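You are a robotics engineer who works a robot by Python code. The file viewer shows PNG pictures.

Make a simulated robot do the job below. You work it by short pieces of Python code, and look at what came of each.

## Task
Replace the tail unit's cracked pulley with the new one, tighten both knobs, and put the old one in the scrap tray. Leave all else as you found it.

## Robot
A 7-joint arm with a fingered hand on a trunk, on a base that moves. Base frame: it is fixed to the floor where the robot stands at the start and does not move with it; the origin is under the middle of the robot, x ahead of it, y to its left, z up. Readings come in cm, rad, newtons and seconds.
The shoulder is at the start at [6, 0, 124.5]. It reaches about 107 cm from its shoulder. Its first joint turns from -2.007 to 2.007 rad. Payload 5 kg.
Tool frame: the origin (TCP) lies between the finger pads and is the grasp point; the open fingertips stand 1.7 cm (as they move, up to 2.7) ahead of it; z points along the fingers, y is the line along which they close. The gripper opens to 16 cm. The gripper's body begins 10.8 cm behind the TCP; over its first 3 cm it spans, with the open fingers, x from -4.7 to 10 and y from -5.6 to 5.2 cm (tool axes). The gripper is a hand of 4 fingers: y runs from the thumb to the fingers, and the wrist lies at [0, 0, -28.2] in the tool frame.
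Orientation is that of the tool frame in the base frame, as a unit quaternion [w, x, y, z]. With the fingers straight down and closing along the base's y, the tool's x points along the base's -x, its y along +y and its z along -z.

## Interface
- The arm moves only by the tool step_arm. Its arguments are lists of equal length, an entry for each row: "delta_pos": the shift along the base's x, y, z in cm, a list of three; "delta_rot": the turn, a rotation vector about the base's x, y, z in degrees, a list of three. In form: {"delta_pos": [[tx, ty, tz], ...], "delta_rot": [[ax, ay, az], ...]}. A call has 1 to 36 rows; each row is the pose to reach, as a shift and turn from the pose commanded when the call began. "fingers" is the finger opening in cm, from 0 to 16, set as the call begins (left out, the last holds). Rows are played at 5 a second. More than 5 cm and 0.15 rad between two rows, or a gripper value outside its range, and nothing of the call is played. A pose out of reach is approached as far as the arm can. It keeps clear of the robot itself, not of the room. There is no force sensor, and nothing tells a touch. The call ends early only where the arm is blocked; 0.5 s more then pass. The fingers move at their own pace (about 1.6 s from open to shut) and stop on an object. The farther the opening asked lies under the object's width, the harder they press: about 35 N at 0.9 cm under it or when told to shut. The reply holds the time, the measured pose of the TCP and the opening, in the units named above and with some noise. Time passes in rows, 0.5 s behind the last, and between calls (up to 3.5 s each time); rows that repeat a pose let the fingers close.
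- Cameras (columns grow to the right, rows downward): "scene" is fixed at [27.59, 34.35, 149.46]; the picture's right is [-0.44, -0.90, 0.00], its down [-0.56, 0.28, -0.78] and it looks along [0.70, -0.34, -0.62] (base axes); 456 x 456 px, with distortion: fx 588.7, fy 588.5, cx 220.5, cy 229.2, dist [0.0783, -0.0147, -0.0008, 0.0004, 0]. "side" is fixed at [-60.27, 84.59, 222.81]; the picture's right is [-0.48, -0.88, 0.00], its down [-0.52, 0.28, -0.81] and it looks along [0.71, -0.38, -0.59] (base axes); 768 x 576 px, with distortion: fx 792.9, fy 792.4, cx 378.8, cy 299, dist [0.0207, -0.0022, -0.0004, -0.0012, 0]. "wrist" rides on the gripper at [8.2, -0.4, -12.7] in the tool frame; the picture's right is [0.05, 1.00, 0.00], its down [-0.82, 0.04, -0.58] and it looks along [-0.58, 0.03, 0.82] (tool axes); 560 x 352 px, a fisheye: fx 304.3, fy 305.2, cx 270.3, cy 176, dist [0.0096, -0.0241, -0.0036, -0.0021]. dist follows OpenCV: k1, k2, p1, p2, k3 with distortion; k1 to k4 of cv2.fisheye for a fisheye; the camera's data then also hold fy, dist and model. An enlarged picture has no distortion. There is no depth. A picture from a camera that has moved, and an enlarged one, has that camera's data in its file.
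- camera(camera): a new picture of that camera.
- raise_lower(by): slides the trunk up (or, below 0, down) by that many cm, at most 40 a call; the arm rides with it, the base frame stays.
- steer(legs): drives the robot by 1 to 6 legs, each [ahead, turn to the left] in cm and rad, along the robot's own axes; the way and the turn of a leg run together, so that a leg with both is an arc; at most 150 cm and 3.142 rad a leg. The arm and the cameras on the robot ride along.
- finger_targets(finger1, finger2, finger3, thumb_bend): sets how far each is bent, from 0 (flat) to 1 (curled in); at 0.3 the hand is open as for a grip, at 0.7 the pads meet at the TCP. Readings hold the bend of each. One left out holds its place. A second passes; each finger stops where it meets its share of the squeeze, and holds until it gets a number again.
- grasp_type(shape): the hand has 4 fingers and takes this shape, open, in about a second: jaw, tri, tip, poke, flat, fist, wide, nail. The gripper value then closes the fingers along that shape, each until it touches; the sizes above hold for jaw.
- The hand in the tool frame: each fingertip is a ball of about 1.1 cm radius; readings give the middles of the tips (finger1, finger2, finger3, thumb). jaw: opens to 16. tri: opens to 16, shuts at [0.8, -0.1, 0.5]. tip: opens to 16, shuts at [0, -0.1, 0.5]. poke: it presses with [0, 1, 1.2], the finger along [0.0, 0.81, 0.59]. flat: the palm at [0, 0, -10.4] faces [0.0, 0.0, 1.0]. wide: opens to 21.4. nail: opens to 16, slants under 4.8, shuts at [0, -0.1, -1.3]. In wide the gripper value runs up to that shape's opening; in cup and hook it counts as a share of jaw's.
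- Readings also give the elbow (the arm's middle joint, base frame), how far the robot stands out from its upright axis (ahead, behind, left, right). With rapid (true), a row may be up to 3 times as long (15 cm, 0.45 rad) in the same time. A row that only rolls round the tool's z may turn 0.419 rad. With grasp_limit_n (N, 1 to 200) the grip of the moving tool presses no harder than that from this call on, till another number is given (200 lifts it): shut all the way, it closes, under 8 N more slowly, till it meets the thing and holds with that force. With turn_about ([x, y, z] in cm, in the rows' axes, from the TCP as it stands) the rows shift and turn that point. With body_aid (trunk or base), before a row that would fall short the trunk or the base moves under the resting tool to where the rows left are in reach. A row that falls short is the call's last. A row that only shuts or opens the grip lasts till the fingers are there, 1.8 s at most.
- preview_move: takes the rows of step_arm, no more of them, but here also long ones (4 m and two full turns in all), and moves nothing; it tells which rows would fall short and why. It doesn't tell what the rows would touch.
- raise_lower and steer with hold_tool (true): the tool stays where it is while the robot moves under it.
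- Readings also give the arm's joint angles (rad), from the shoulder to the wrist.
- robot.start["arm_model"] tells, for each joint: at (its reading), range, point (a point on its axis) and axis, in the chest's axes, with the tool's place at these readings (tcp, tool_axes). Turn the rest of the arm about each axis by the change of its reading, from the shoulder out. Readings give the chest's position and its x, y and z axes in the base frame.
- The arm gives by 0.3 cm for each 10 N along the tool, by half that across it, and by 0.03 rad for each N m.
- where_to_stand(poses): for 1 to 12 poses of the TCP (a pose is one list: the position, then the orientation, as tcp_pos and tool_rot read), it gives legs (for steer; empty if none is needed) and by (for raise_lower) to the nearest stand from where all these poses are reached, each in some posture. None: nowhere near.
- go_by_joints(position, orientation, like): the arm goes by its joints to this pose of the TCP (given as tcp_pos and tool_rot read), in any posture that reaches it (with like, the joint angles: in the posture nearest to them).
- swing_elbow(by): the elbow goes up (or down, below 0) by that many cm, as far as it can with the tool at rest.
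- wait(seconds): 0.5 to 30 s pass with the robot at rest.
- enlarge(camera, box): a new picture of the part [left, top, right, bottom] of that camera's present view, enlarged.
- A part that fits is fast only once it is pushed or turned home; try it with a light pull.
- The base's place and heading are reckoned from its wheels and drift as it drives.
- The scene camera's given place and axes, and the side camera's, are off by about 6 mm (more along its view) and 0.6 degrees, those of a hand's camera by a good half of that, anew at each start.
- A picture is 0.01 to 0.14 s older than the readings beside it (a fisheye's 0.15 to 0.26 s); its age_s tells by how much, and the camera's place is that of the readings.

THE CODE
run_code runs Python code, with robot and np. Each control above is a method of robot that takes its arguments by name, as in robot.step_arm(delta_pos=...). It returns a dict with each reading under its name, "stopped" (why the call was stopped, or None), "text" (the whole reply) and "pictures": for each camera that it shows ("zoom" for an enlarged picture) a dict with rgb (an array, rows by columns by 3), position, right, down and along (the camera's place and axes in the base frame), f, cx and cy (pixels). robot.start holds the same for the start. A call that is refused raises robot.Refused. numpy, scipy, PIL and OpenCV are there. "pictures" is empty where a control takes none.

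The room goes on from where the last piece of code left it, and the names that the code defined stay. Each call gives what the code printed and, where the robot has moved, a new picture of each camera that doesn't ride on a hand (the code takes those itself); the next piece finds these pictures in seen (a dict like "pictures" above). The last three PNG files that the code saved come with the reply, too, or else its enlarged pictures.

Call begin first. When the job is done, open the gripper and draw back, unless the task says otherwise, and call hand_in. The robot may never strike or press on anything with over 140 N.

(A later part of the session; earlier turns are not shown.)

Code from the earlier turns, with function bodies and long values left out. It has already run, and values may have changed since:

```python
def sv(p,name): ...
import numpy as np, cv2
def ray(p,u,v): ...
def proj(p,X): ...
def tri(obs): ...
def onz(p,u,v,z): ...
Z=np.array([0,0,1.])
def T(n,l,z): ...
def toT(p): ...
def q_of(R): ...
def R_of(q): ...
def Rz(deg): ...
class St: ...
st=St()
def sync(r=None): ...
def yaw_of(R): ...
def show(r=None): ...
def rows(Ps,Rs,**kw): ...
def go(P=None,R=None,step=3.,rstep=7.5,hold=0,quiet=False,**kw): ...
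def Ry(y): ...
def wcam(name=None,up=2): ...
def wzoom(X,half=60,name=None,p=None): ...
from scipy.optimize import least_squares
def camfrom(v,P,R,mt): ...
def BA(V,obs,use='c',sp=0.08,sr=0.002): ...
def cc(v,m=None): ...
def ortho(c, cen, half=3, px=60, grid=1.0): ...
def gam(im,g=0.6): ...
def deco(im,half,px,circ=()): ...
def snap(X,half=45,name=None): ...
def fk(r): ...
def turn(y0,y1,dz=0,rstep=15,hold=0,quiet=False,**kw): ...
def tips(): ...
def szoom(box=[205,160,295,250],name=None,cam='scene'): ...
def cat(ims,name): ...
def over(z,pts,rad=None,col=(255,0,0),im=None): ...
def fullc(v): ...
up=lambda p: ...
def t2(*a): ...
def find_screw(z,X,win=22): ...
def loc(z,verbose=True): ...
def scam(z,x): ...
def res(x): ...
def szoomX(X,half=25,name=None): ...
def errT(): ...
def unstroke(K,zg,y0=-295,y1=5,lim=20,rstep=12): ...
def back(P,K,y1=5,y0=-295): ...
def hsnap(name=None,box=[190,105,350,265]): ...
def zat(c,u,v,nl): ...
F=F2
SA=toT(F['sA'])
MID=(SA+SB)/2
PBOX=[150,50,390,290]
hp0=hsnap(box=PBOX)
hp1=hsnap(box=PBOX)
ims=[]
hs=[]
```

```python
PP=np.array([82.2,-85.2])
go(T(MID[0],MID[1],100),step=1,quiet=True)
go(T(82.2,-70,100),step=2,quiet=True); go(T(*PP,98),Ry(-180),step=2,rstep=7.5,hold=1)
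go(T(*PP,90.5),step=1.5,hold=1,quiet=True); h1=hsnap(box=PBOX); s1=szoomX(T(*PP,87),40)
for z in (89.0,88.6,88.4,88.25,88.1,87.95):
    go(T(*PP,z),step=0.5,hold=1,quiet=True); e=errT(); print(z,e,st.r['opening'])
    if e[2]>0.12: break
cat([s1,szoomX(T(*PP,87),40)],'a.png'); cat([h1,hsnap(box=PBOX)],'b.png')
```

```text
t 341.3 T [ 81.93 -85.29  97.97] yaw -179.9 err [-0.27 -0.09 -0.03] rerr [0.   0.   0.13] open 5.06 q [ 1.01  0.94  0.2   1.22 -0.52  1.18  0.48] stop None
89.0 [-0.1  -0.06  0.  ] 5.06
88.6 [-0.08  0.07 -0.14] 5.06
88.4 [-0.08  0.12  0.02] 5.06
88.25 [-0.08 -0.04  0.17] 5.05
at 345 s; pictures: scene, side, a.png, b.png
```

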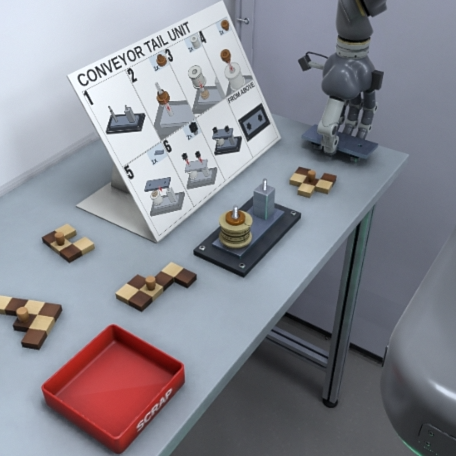

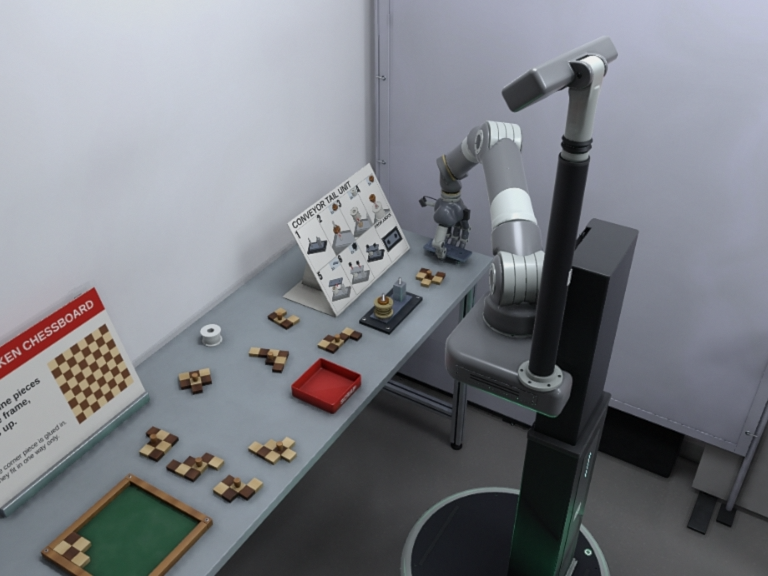

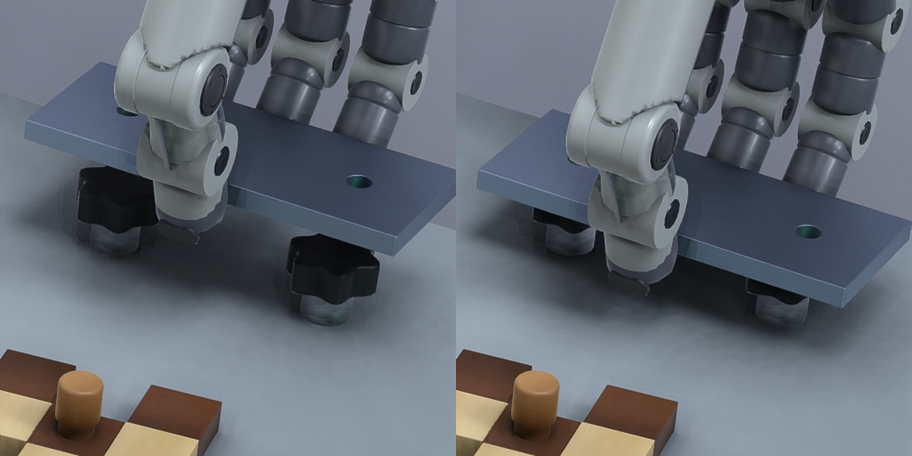

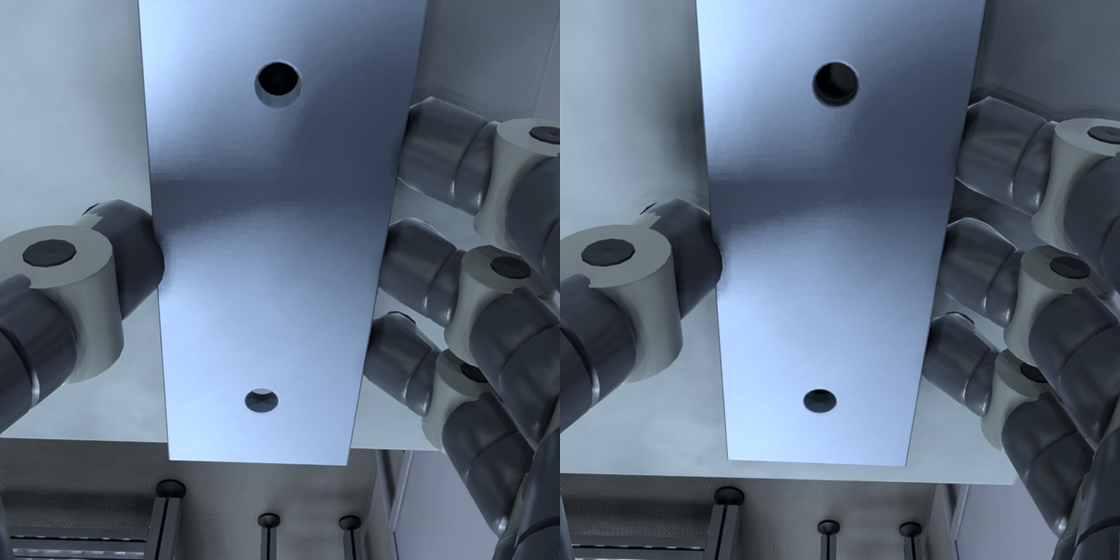

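```python
go(fingers=7.4,hold=5,quiet=True); hpp=hsnap(box=PBOX)
go(T(*PP,92),step=1,quiet=True); go(T(*PP,101),quiet=True); s1=szoomX(T(*PP,87),40)
go(T(SA[0],SA[1],102),quiet=True)
r=robot.grasp_type(shape='tip'); st.r=r
go(T(SA[0]+3,SA[1],98),hold=3,quiet=True); b1=snap(T(SA[0],SA[1],91),60)
go(T(SA[0],SA[1],100),quiet=True); turn(-180,-90,quiet=True); go(T(SA[0],SA[1]+6,96),hold=3,quiet=True); b2=snap(T(SA[0],SA[1],90),70)
s2=szoomX(T(SA[0],SA[1],90),35)
cat([b1,b2],'b.png'); cat([s1,s2],'a.png'); sv(hpp,'c.png')
```

```text
at 359 s; pictures: scene, side, b.png, a.png, c.png
```

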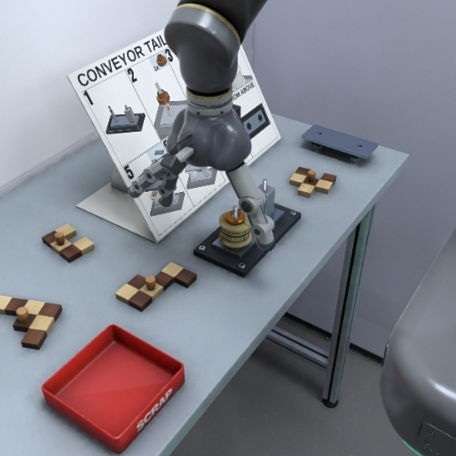

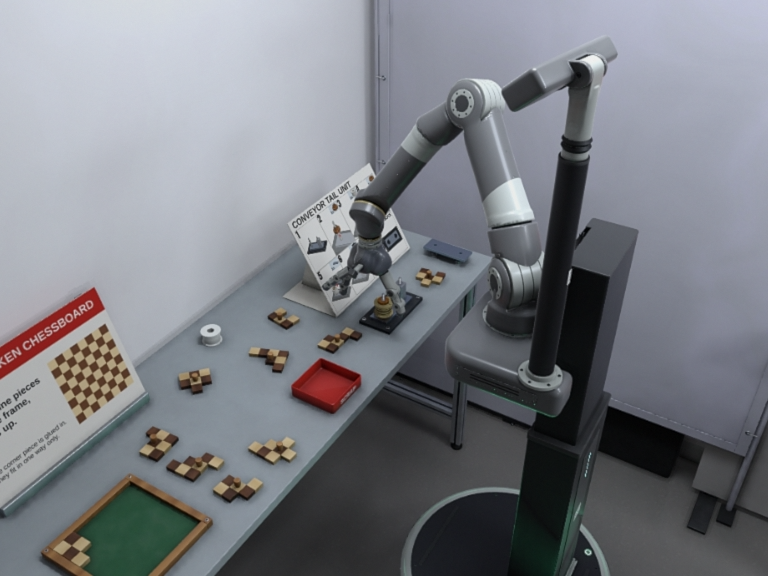

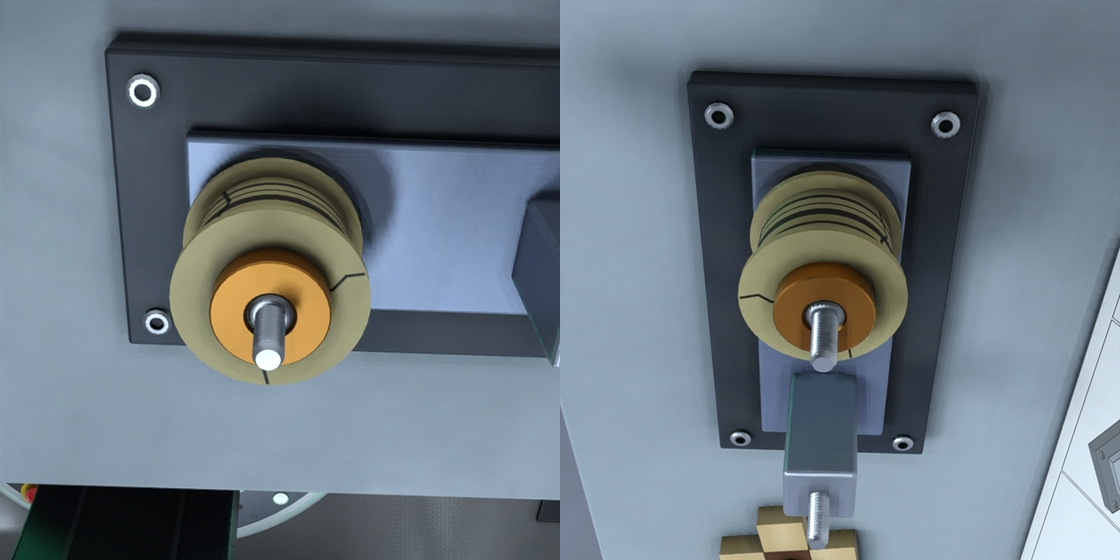

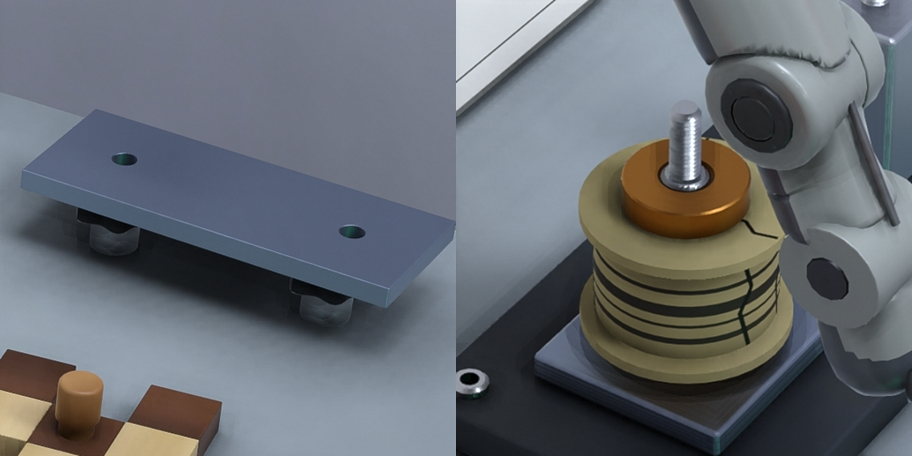

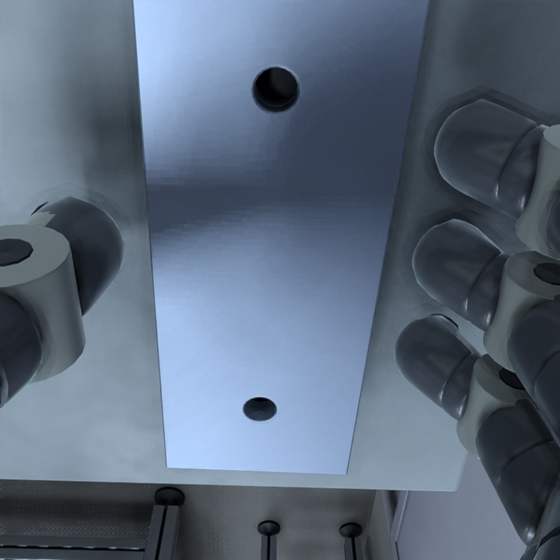

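```python
def circ(im,c,cen,r,z,col=(255,0,0),k=1):
    a=np.linspace(0,2*np.pi,90); X=[T(cen[0]+r*np.cos(t),cen[1]+r*np.sin(t),z) for t in a]
    uv=(proj(c,X)+0.5)*k-0.5
    for u,v in uv: cv2.circle(im,(int(round(u)),int(round(v))),1,col,-1)
    return im
def fitcirc(c,pts,cen):
    def res(x):
        return [np.linalg.norm(toT(onz(c,u,v,x[1]))[:2]-cen[:2])-x[0] for u,v in pts]
    s=least_squares(res,[2,91]); return s.x, np.abs(s.fun).max()
print('stud',zat(s2,229,106,SA), proj(s2,F['sA']))
print('bush top',fitcirc(s2,[(165,176),(295,176),(230,138),(230,214)],SA))
print('bush bottom', zat(s2,230,236,SA+1.5*toT((s2['position']-F['sA'])*[1,1,0])/np.linalg.norm((s2['position']-F['sA'])[:2])))
print('pulley top',fitcirc(s2,[(123,203),(230,268)],SA))
print('b1 bush',fitcirc(cc(b1),[(210,314),(330,314),(270,261),(270,365)],SA),'pulley',fitcirc(cc(b1),[(170,297),(371,297),(270,206),(270,385)],SA))
print('b2 bush',fitcirc(cc(b2),[(214,315),(315,315),(264,277),(264,353)],SA),'pulley',fitcirc(cc(b2),[(178,297),(347,297),(262,232)],SA),'lower',fitcirc(cc(b2),[(190,228),(342,228),(266,174)],SA))
ims=[]
for c in (s2,cc(b2)):
    k=900/c['rgb'].shape[0]; im=cv2.resize(gam(c['rgb']),(900,900),interpolation=cv2.INTER_CUBIC)
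    for r_,z_,col in [(1.5,92.0,(255,0,0)),(1.5,91.3,(0,255,0)),(2.5,91.3,(0,0,255)),(2.5,87.5,(0,0,255)),(2.1,89.4,(255,0,255)),(0.4,94.05,(255,0,0))]: circ(im,c,SA,r_,z_,col,k)
    ims.append(im)
cat(ims,'a.png')
```

```text
stud 93.92433525773711 [[231.99 101.47]]
bush top (array([ 1.58, 91.82]), np.float64(0.030298890874206563))
bush bottom 91.08916717396693
pulley top (array([ 2.65, 91.  ]), np.float64(4.1300296516055823e-14))
b1 bush (array([ 1.59, 91.85]), np.float64(0.0968837933542197)) pulley (array([ 2.74, 91.15]), np.float64(0.12190078110277369))
b2 bush (array([ 1.55, 92.09]), np.float64(0.07882900790224046)) pulley (array([ 2.68, 91.42]), np.float64(0.1582928558435981)) lower (array([ 2.74, 88.05]), np.float64(0.12273540200221245))
at 359 s; pictures: a.png
```

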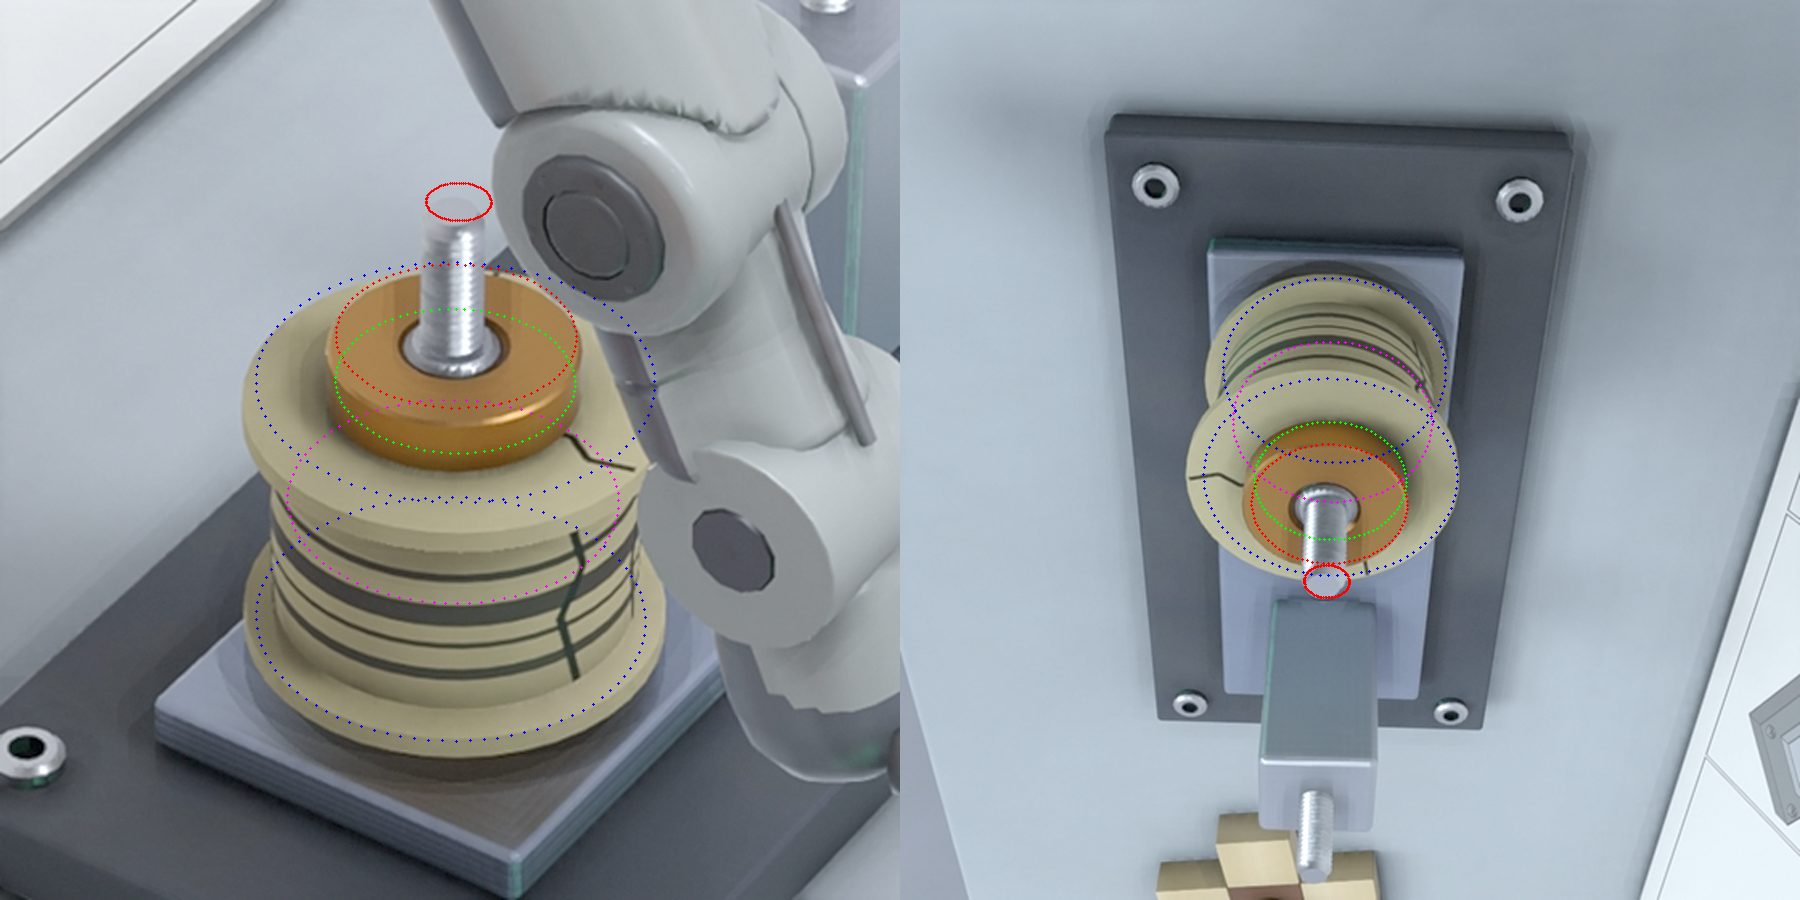

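```python
go(T(SA[0],SA[1],100),quiet=True); turn(-90,-235,quiet=True)
r=robot.grasp_type(shape='nail'); st.r=r
ims=[]
for o in (4.4,3.6,3.0):
    go(fingers=o,hold=8,quiet=True); tips()
    z=szoomX(st.P+Z*0.3,30)
    im=cv2.resize(gam(z['rgb']),(600,600),interpolation=cv2.INTER_CUBIC); k=600/456
    for yy in range(-4,5):
        for zz_ in (-2,-1,0,1,2):
            u,v=(proj(z,st.P+st.R@np.array([0,yy,zz_]))[0]+0.5)*k
            cv2.circle(im,(int(u),int(v)),3 if (yy==0 or zz_==0) else 2,(255,0,0) if (yy==0 or zz_==0) else (0,200,0),-1)
    ims.append(im)
cat(ims,'a.png'); hsnap('b.png')
```

```text
tips [-0.01, 3.15, -1.18] [-0.01, -3.51, -1.39] open 4.26
   tips [0.03, 2.79, -1.19] [0.01, -2.96, -1.39] open 3.52
   tips [0.02, 2.47, -1.16] [0.01, -2.83, -1.38] open 2.83
at 372 s; pictures: scene, side, a.png, b.png
```

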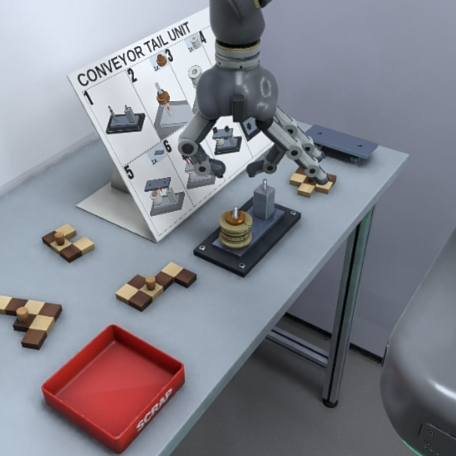

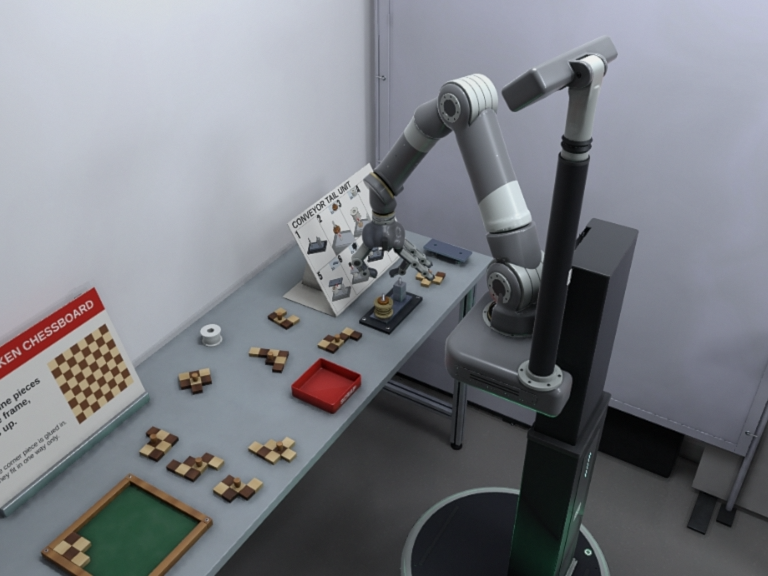

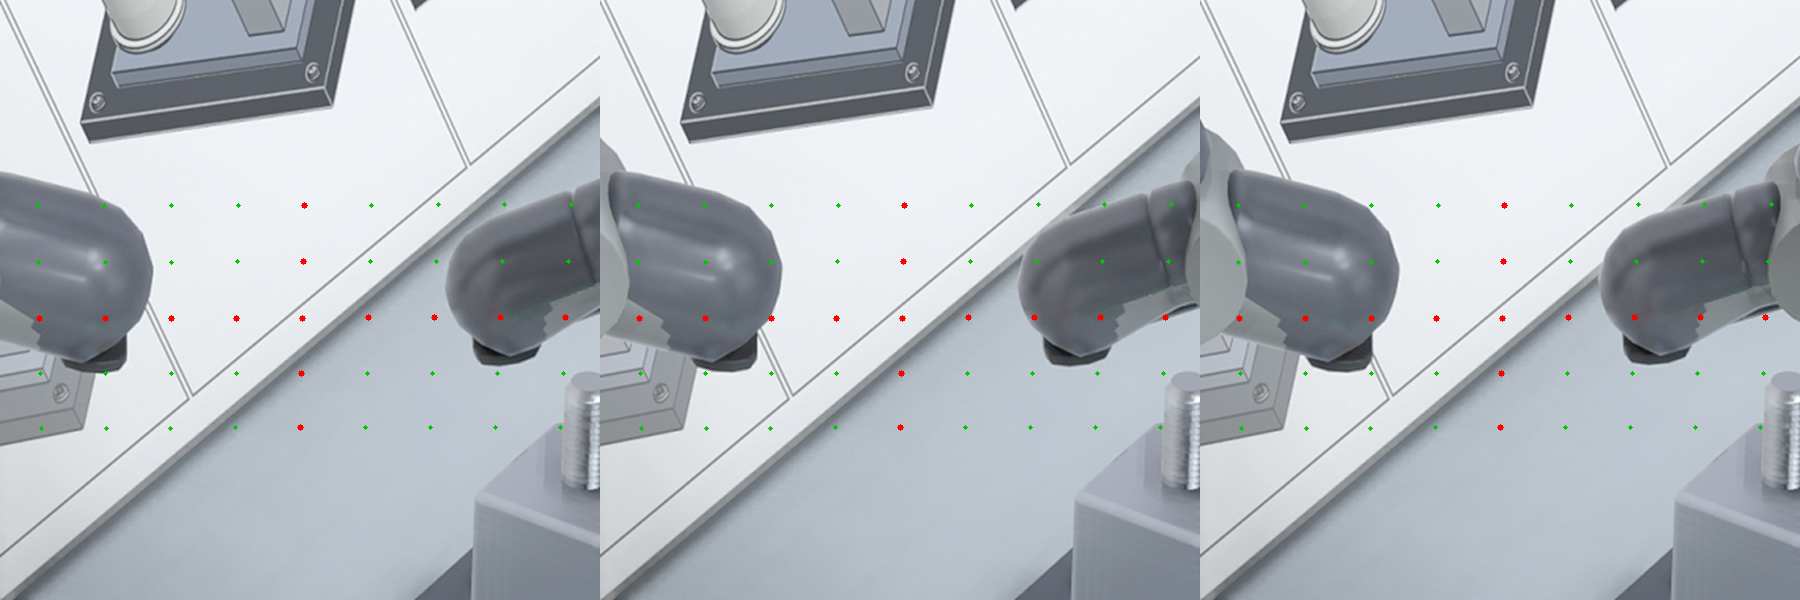

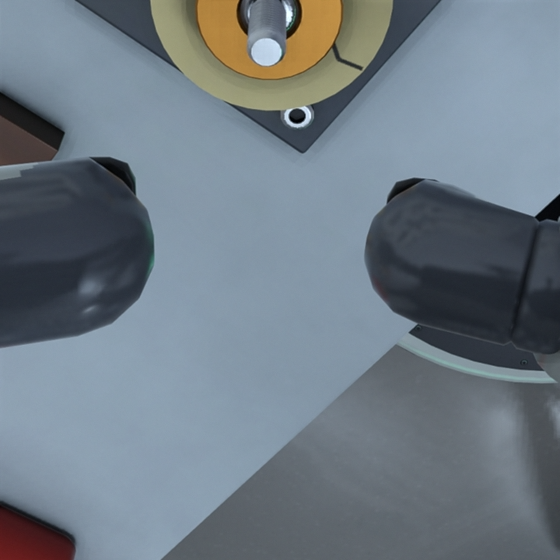

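```python
go(fingers=3.9,hold=4,quiet=True)
go(T(SA[0],SA[1],94),step=1.5,hold=1,quiet=True)
ims=[]
for z in (92.6,92.1,91.9,91.75,91.6):
    go(T(SA[0],SA[1],z),step=0.5,hold=1,quiet=True); e=errT(); print(z,e,st.r['opening'])
    ims.append(gam(szoomX(T(SA[0],SA[1],91.8),25)['rgb']))
    if e[2]>0.15: break
cat(ims[-3:],'a.png'); hsnap('b.png')
```

```text
92.6 [-0.14 -0.04 -0.15] 3.73
92.1 [ 0.03 -0.09  0.1 ] 3.73
91.9 [-0.08 -0.06  0.04] 3.73
91.75 [ 0.03  0.04 -0.01] 3.73
91.6 [ 0.02 -0.   -0.29] 3.73
at 378 s; pictures: scene, side, a.png, b.png
```

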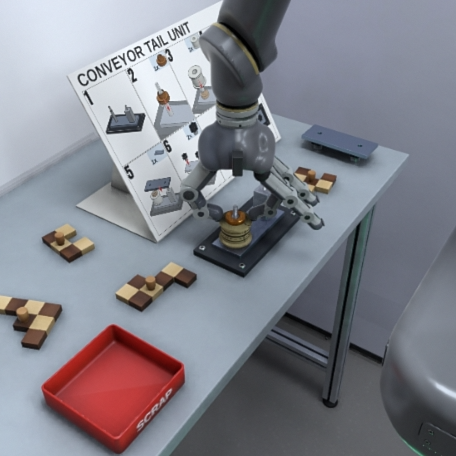

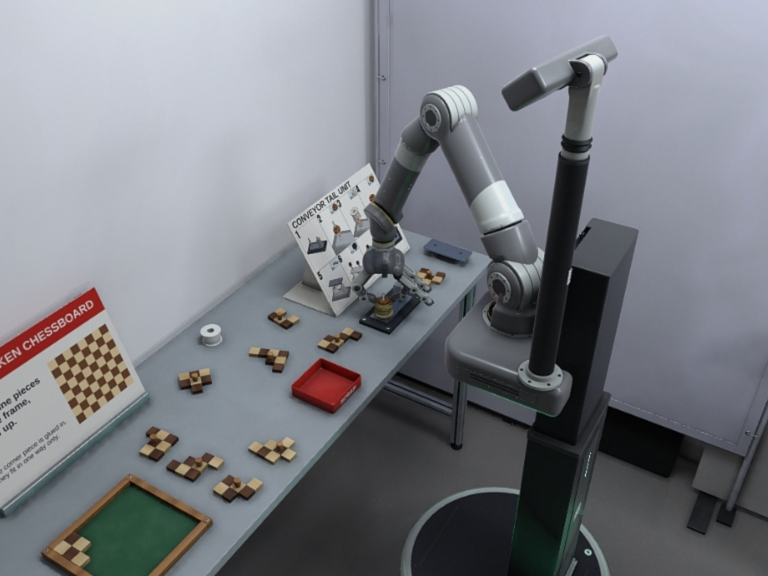

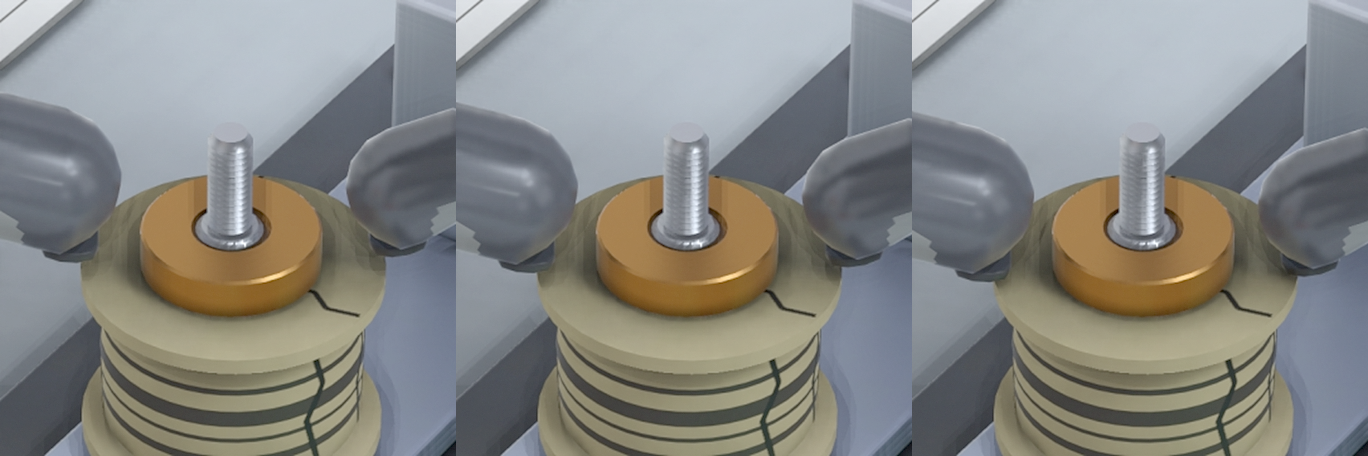

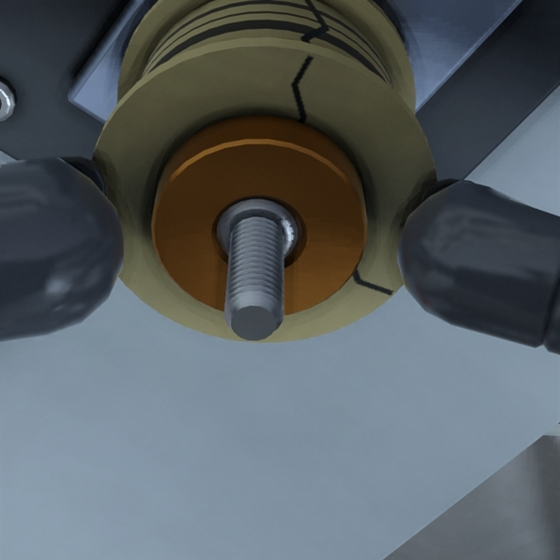

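```python
ims=[]
for z in (91.48,91.36):
    go(T(SA[0],SA[1],z),step=0.5,hold=1,quiet=True); e=errT(); print(z,e,st.r['opening'])
    ims.append(gam(szoomX(T(SA[0],SA[1],91.8),25)['rgb']))
go(T(SA[0],SA[1],91.42),quiet=True)
go(fingers=0,hold=12,grasp_limit_n=6,quiet=True); tips(); ims.append(gam(szoomX(T(SA[0],SA[1],91.8),25)['rgb'])); h0=hsnap()
go(st.P+Z*0.6,step=0.2,hold=2,quiet=True); tips(); ims.append(gam(szoomX(T(SA[0],SA[1],91.8),25)['rgb']))
cat(ims,'a.png'); cat([h0,hsnap()],'b.png')
```

```text
91.48 [-0.09 -0.1   0.  ] 3.74
91.36 [-0.12 -0.12  0.07] 3.93
   tips [-0.02, 2.26, -1.19] [0.01, -2.55, -1.49] open 2.71
   tips [0.02, 2.26, -1.2] [0.02, -2.49, -1.36] open 2.32
at 384 s; pictures: scene, side, a.png, b.png
```

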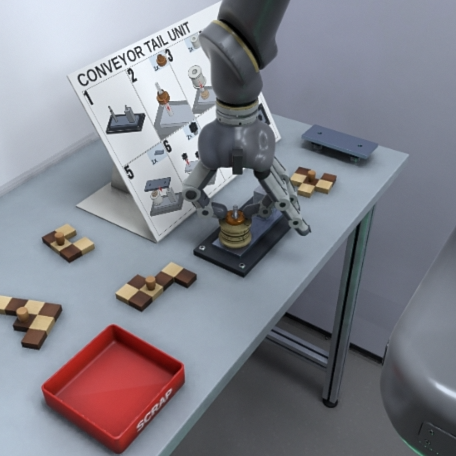

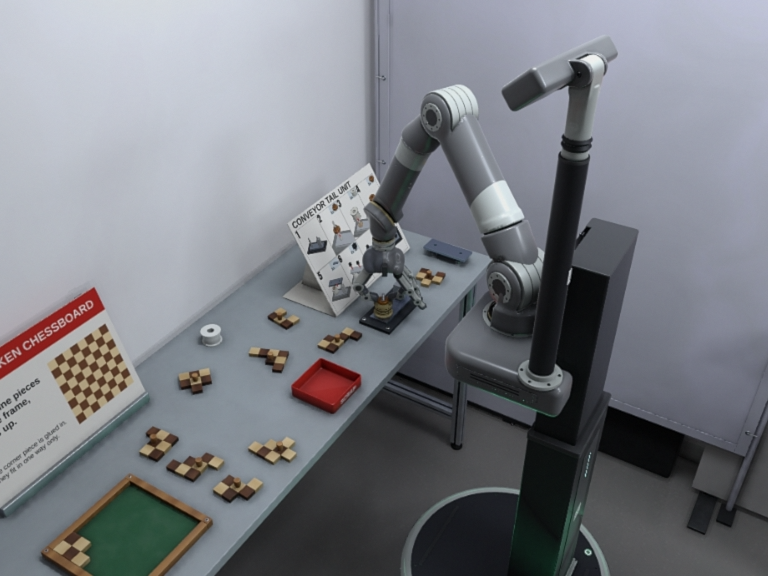

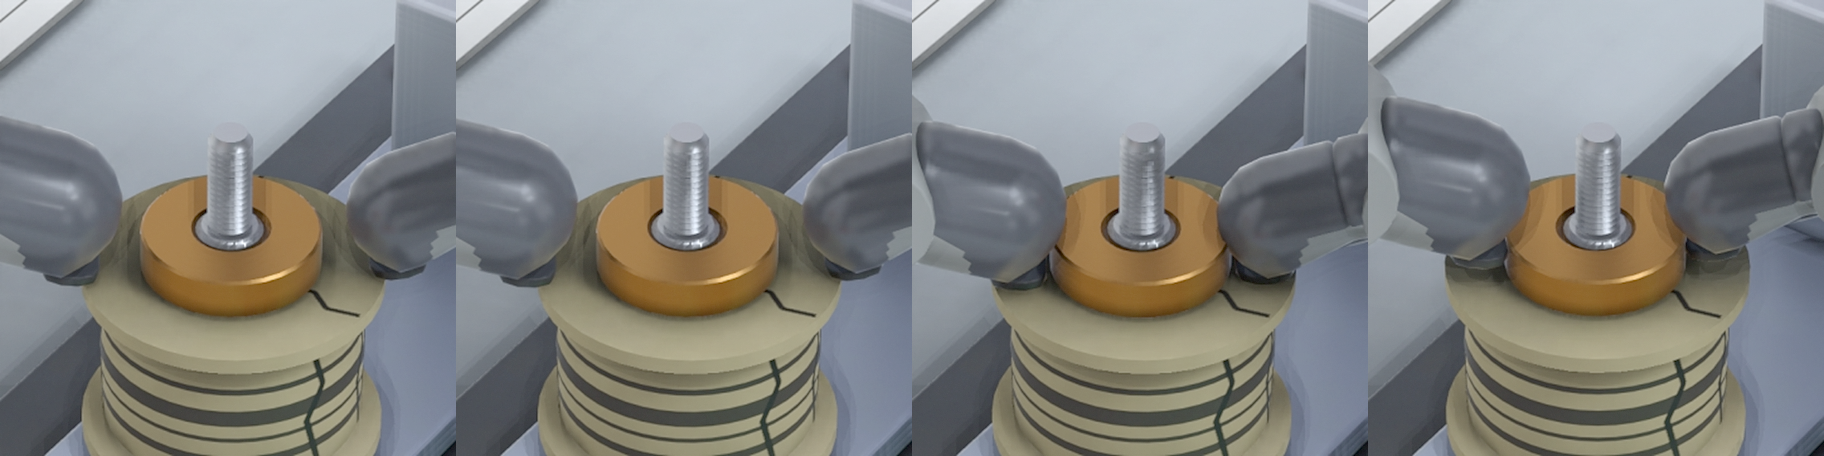

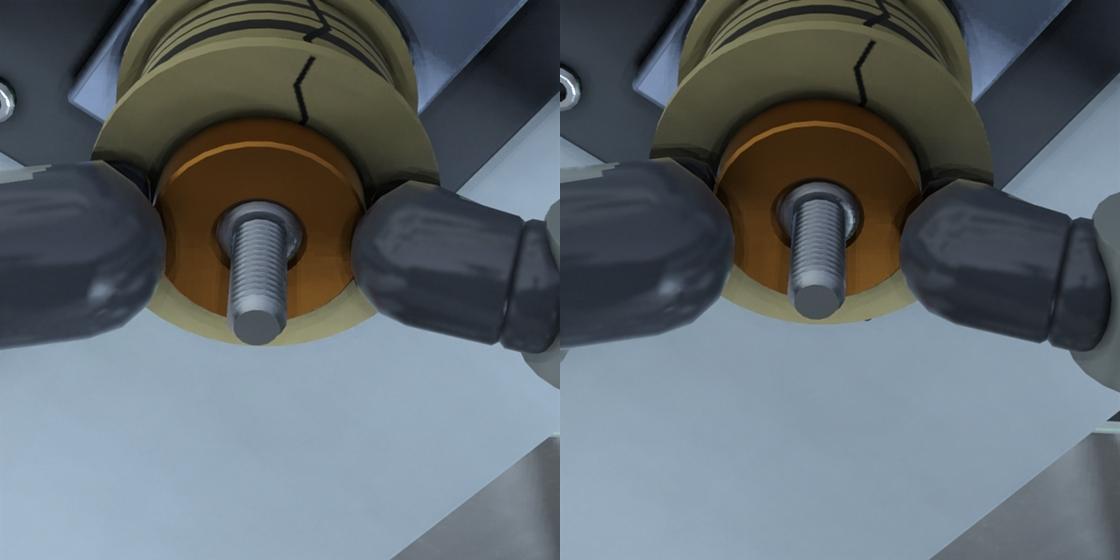

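```python
print(st.r['fingertips'],st.r['bend'])
go(fingers=3.5,hold=4,quiet=True); go(T(SA[0],SA[1],91.4),step=0.3,hold=1,quiet=True)
ims=[]
go(fingers=1.8,hold=8,grasp_limit_n=18,quiet=True); print(st.r['fingertips'],st.r['opening']); ims.append(gam(szoomX(T(SA[0],SA[1],91.8),25)['rgb'])); h0=hsnap()
for i in range(2):
    go(st.P+Z*0.35,step=0.2,hold=1,quiet=True); tips(); ims.append(gam(szoomX(T(SA[0],SA[1],91.8),25)['rgb']))
cat(ims,'a.png'); cat([h0,hsnap()],'b.png')
```

```text
[[3.0, 9.6, 0.41], [0.02, 2.26, -1.2], [-3.05, 10.63, 0.02], [0.02, -2.49, -1.36]] [0.26, 0.7, 0.16, 0.54]
[[3.05, 10.17, 0.2], [-0.01, 2.16, -1.27], [-2.99, 9.62, 0.4], [-0.02, -2.5, -1.5]] 2.44
   tips [-0.08, 2.26, -1.21] [-0.07, -2.5, -1.37] open 2.34
   tips [0.07, 2.14, -1.2] [-0.07, -2.5, -1.37] open 2.24
at 391 s; pictures: scene, side, a.png, b.png
```

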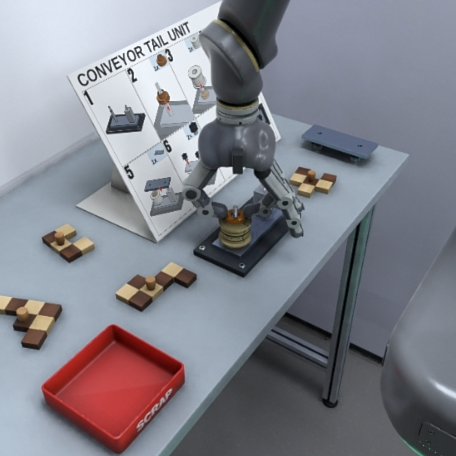

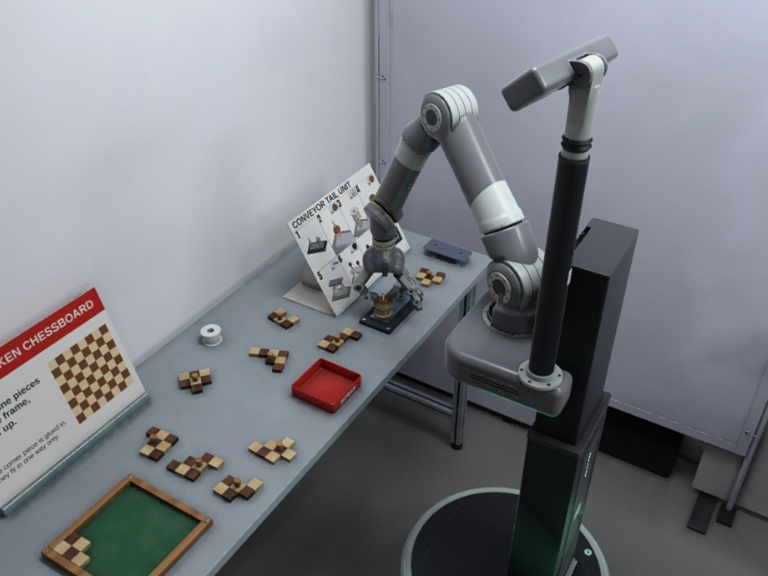

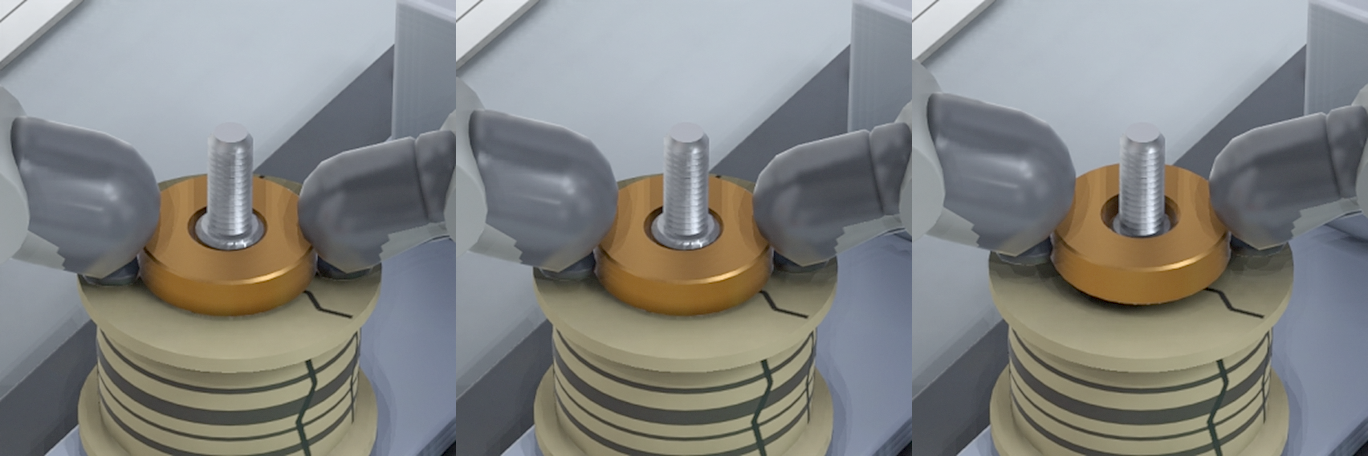

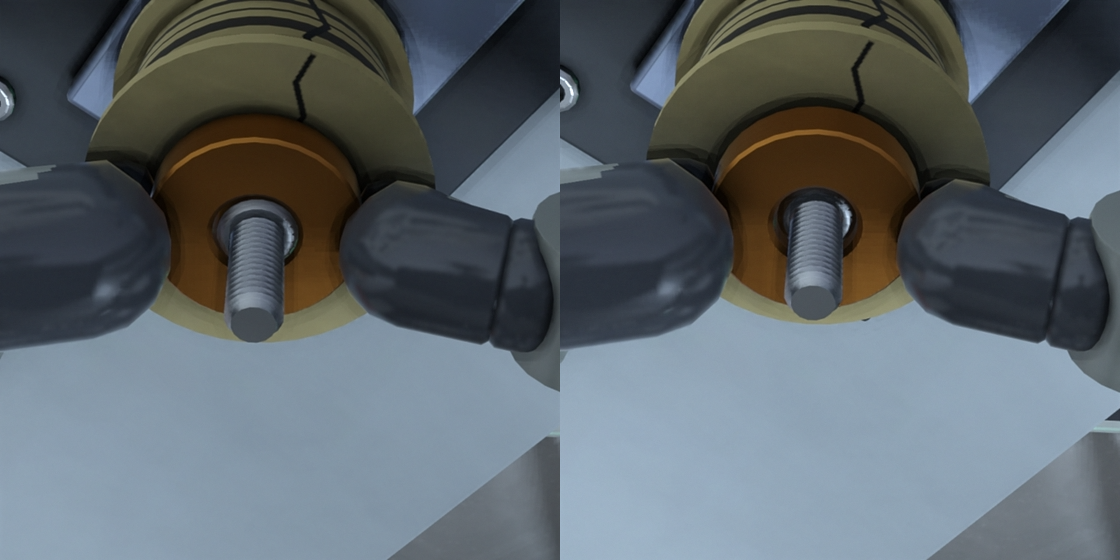

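```python
ims=[];hs=[]
for dz in (0.7,1.0,1.0):
    go(st.P+Z*dz,step=0.3,hold=1,quiet=True); tips(); ims.append(gam(szoomX(T(SA[0],SA[1],93),28)['rgb'])); hs.append(hsnap())
cat(ims,'a.png'); cat(hs,'b.png'); print(st.P[2])
```

```text
tips [0.07, 2.14, -1.2] [-0.07, -2.5, -1.37] open 2.25
   tips [0.07, 2.14, -1.2] [-0.07, -2.5, -1.37] open 2.26
   tips [0.07, 2.14, -1.2] [-0.07, -2.5, -1.37] open 2.26
94.8
at 394 s; pictures: scene, side, a.png, b.png
```

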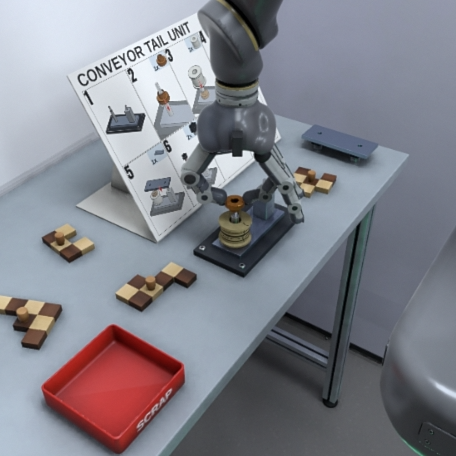

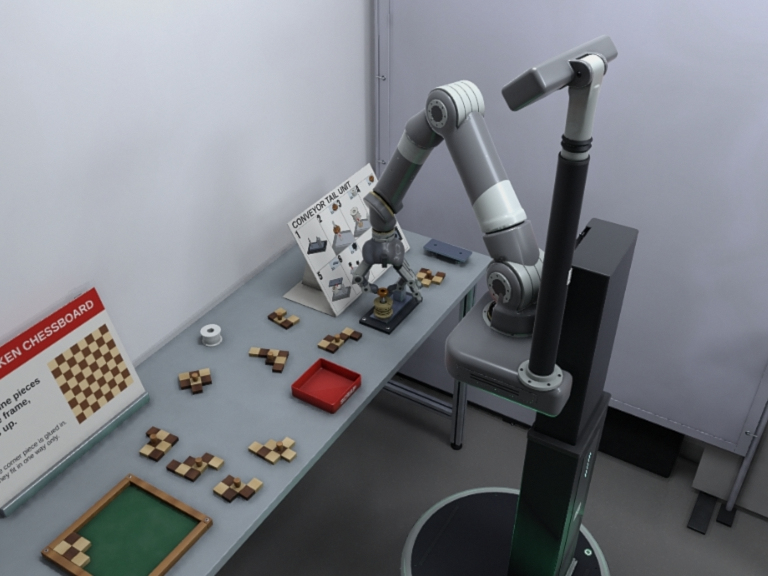

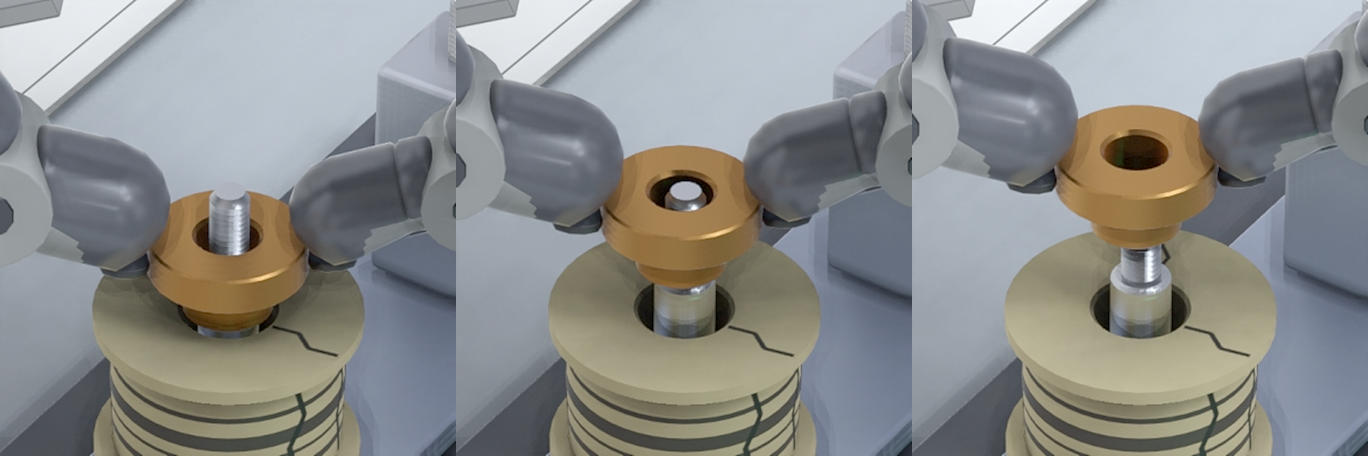

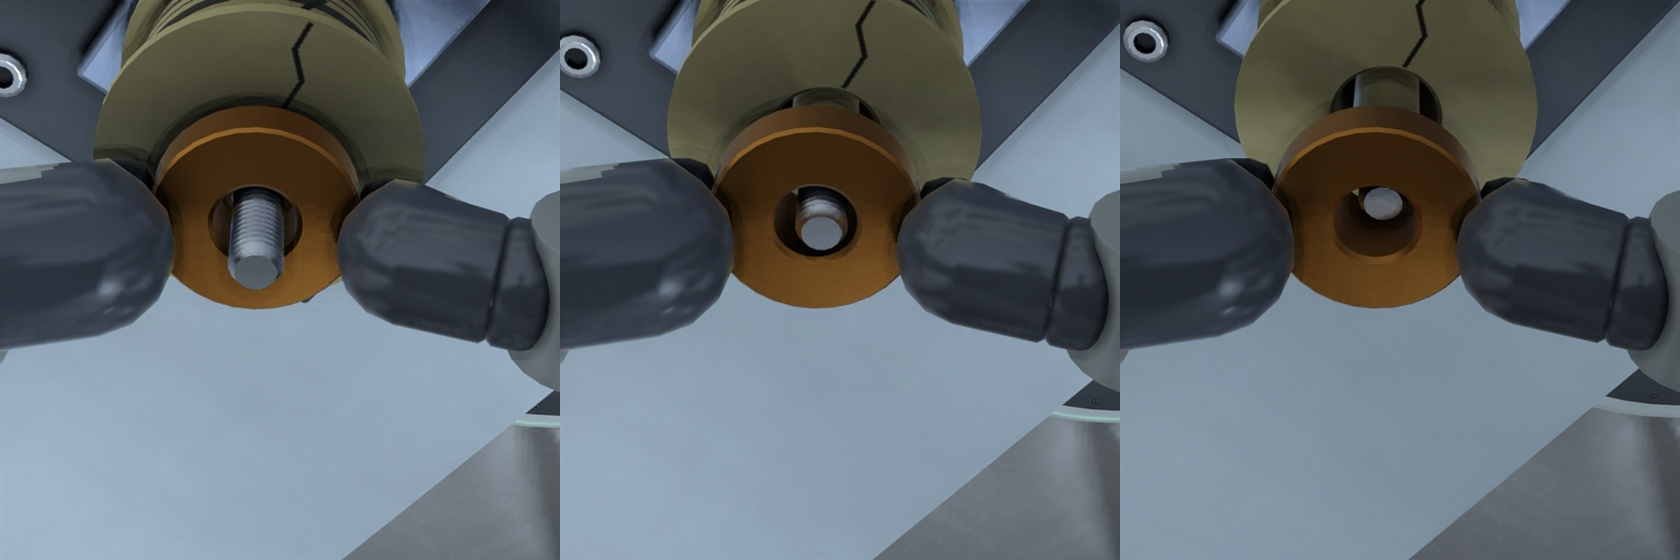

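```python
go(T(SA[0],SA[1],97.2),step=0.5,hold=1,quiet=True); s1=szoomX(T(SA[0],SA[1],95),28); hb0=hsnap()
PU=np.array([75.5,-33.5])
go(T(77,-38,97.2),Ry(-270),step=1.5,rstep=5,quiet=True); go(T(*PU,92),step=1.5,quiet=True); go(T(*PU,88),step=1,hold=1,quiet=True); tips()
ims=[s1]
for z in (87.3,86.9,86.7,86.55):
    go(T(*PU,z),step=0.4,hold=1,quiet=True); e=errT(); print(z,e,st.r['opening']); ims.append(szoomX(T(*PU,86),22))
    if e[2]>0.15: break
cat([gam(i['rgb']) for i in ims[:1]+ims[-3:]],'a.png'); cat([hb0,hsnap()],'b.png')
```

```text
tips [0.07, 2.14, -1.2] [-0.07, -2.5, -1.37] open 2.26
87.3 [-0.12  0.   -0.06] 2.26
86.9 [ 0.16  0.04 -0.08] 2.26
86.7 [ 0.06 -0.02 -0.27] 2.26
86.55 [ 0.04 -0.01 -0.12] 2.26
at 403 s; pictures: scene, side, a.png, b.png
```

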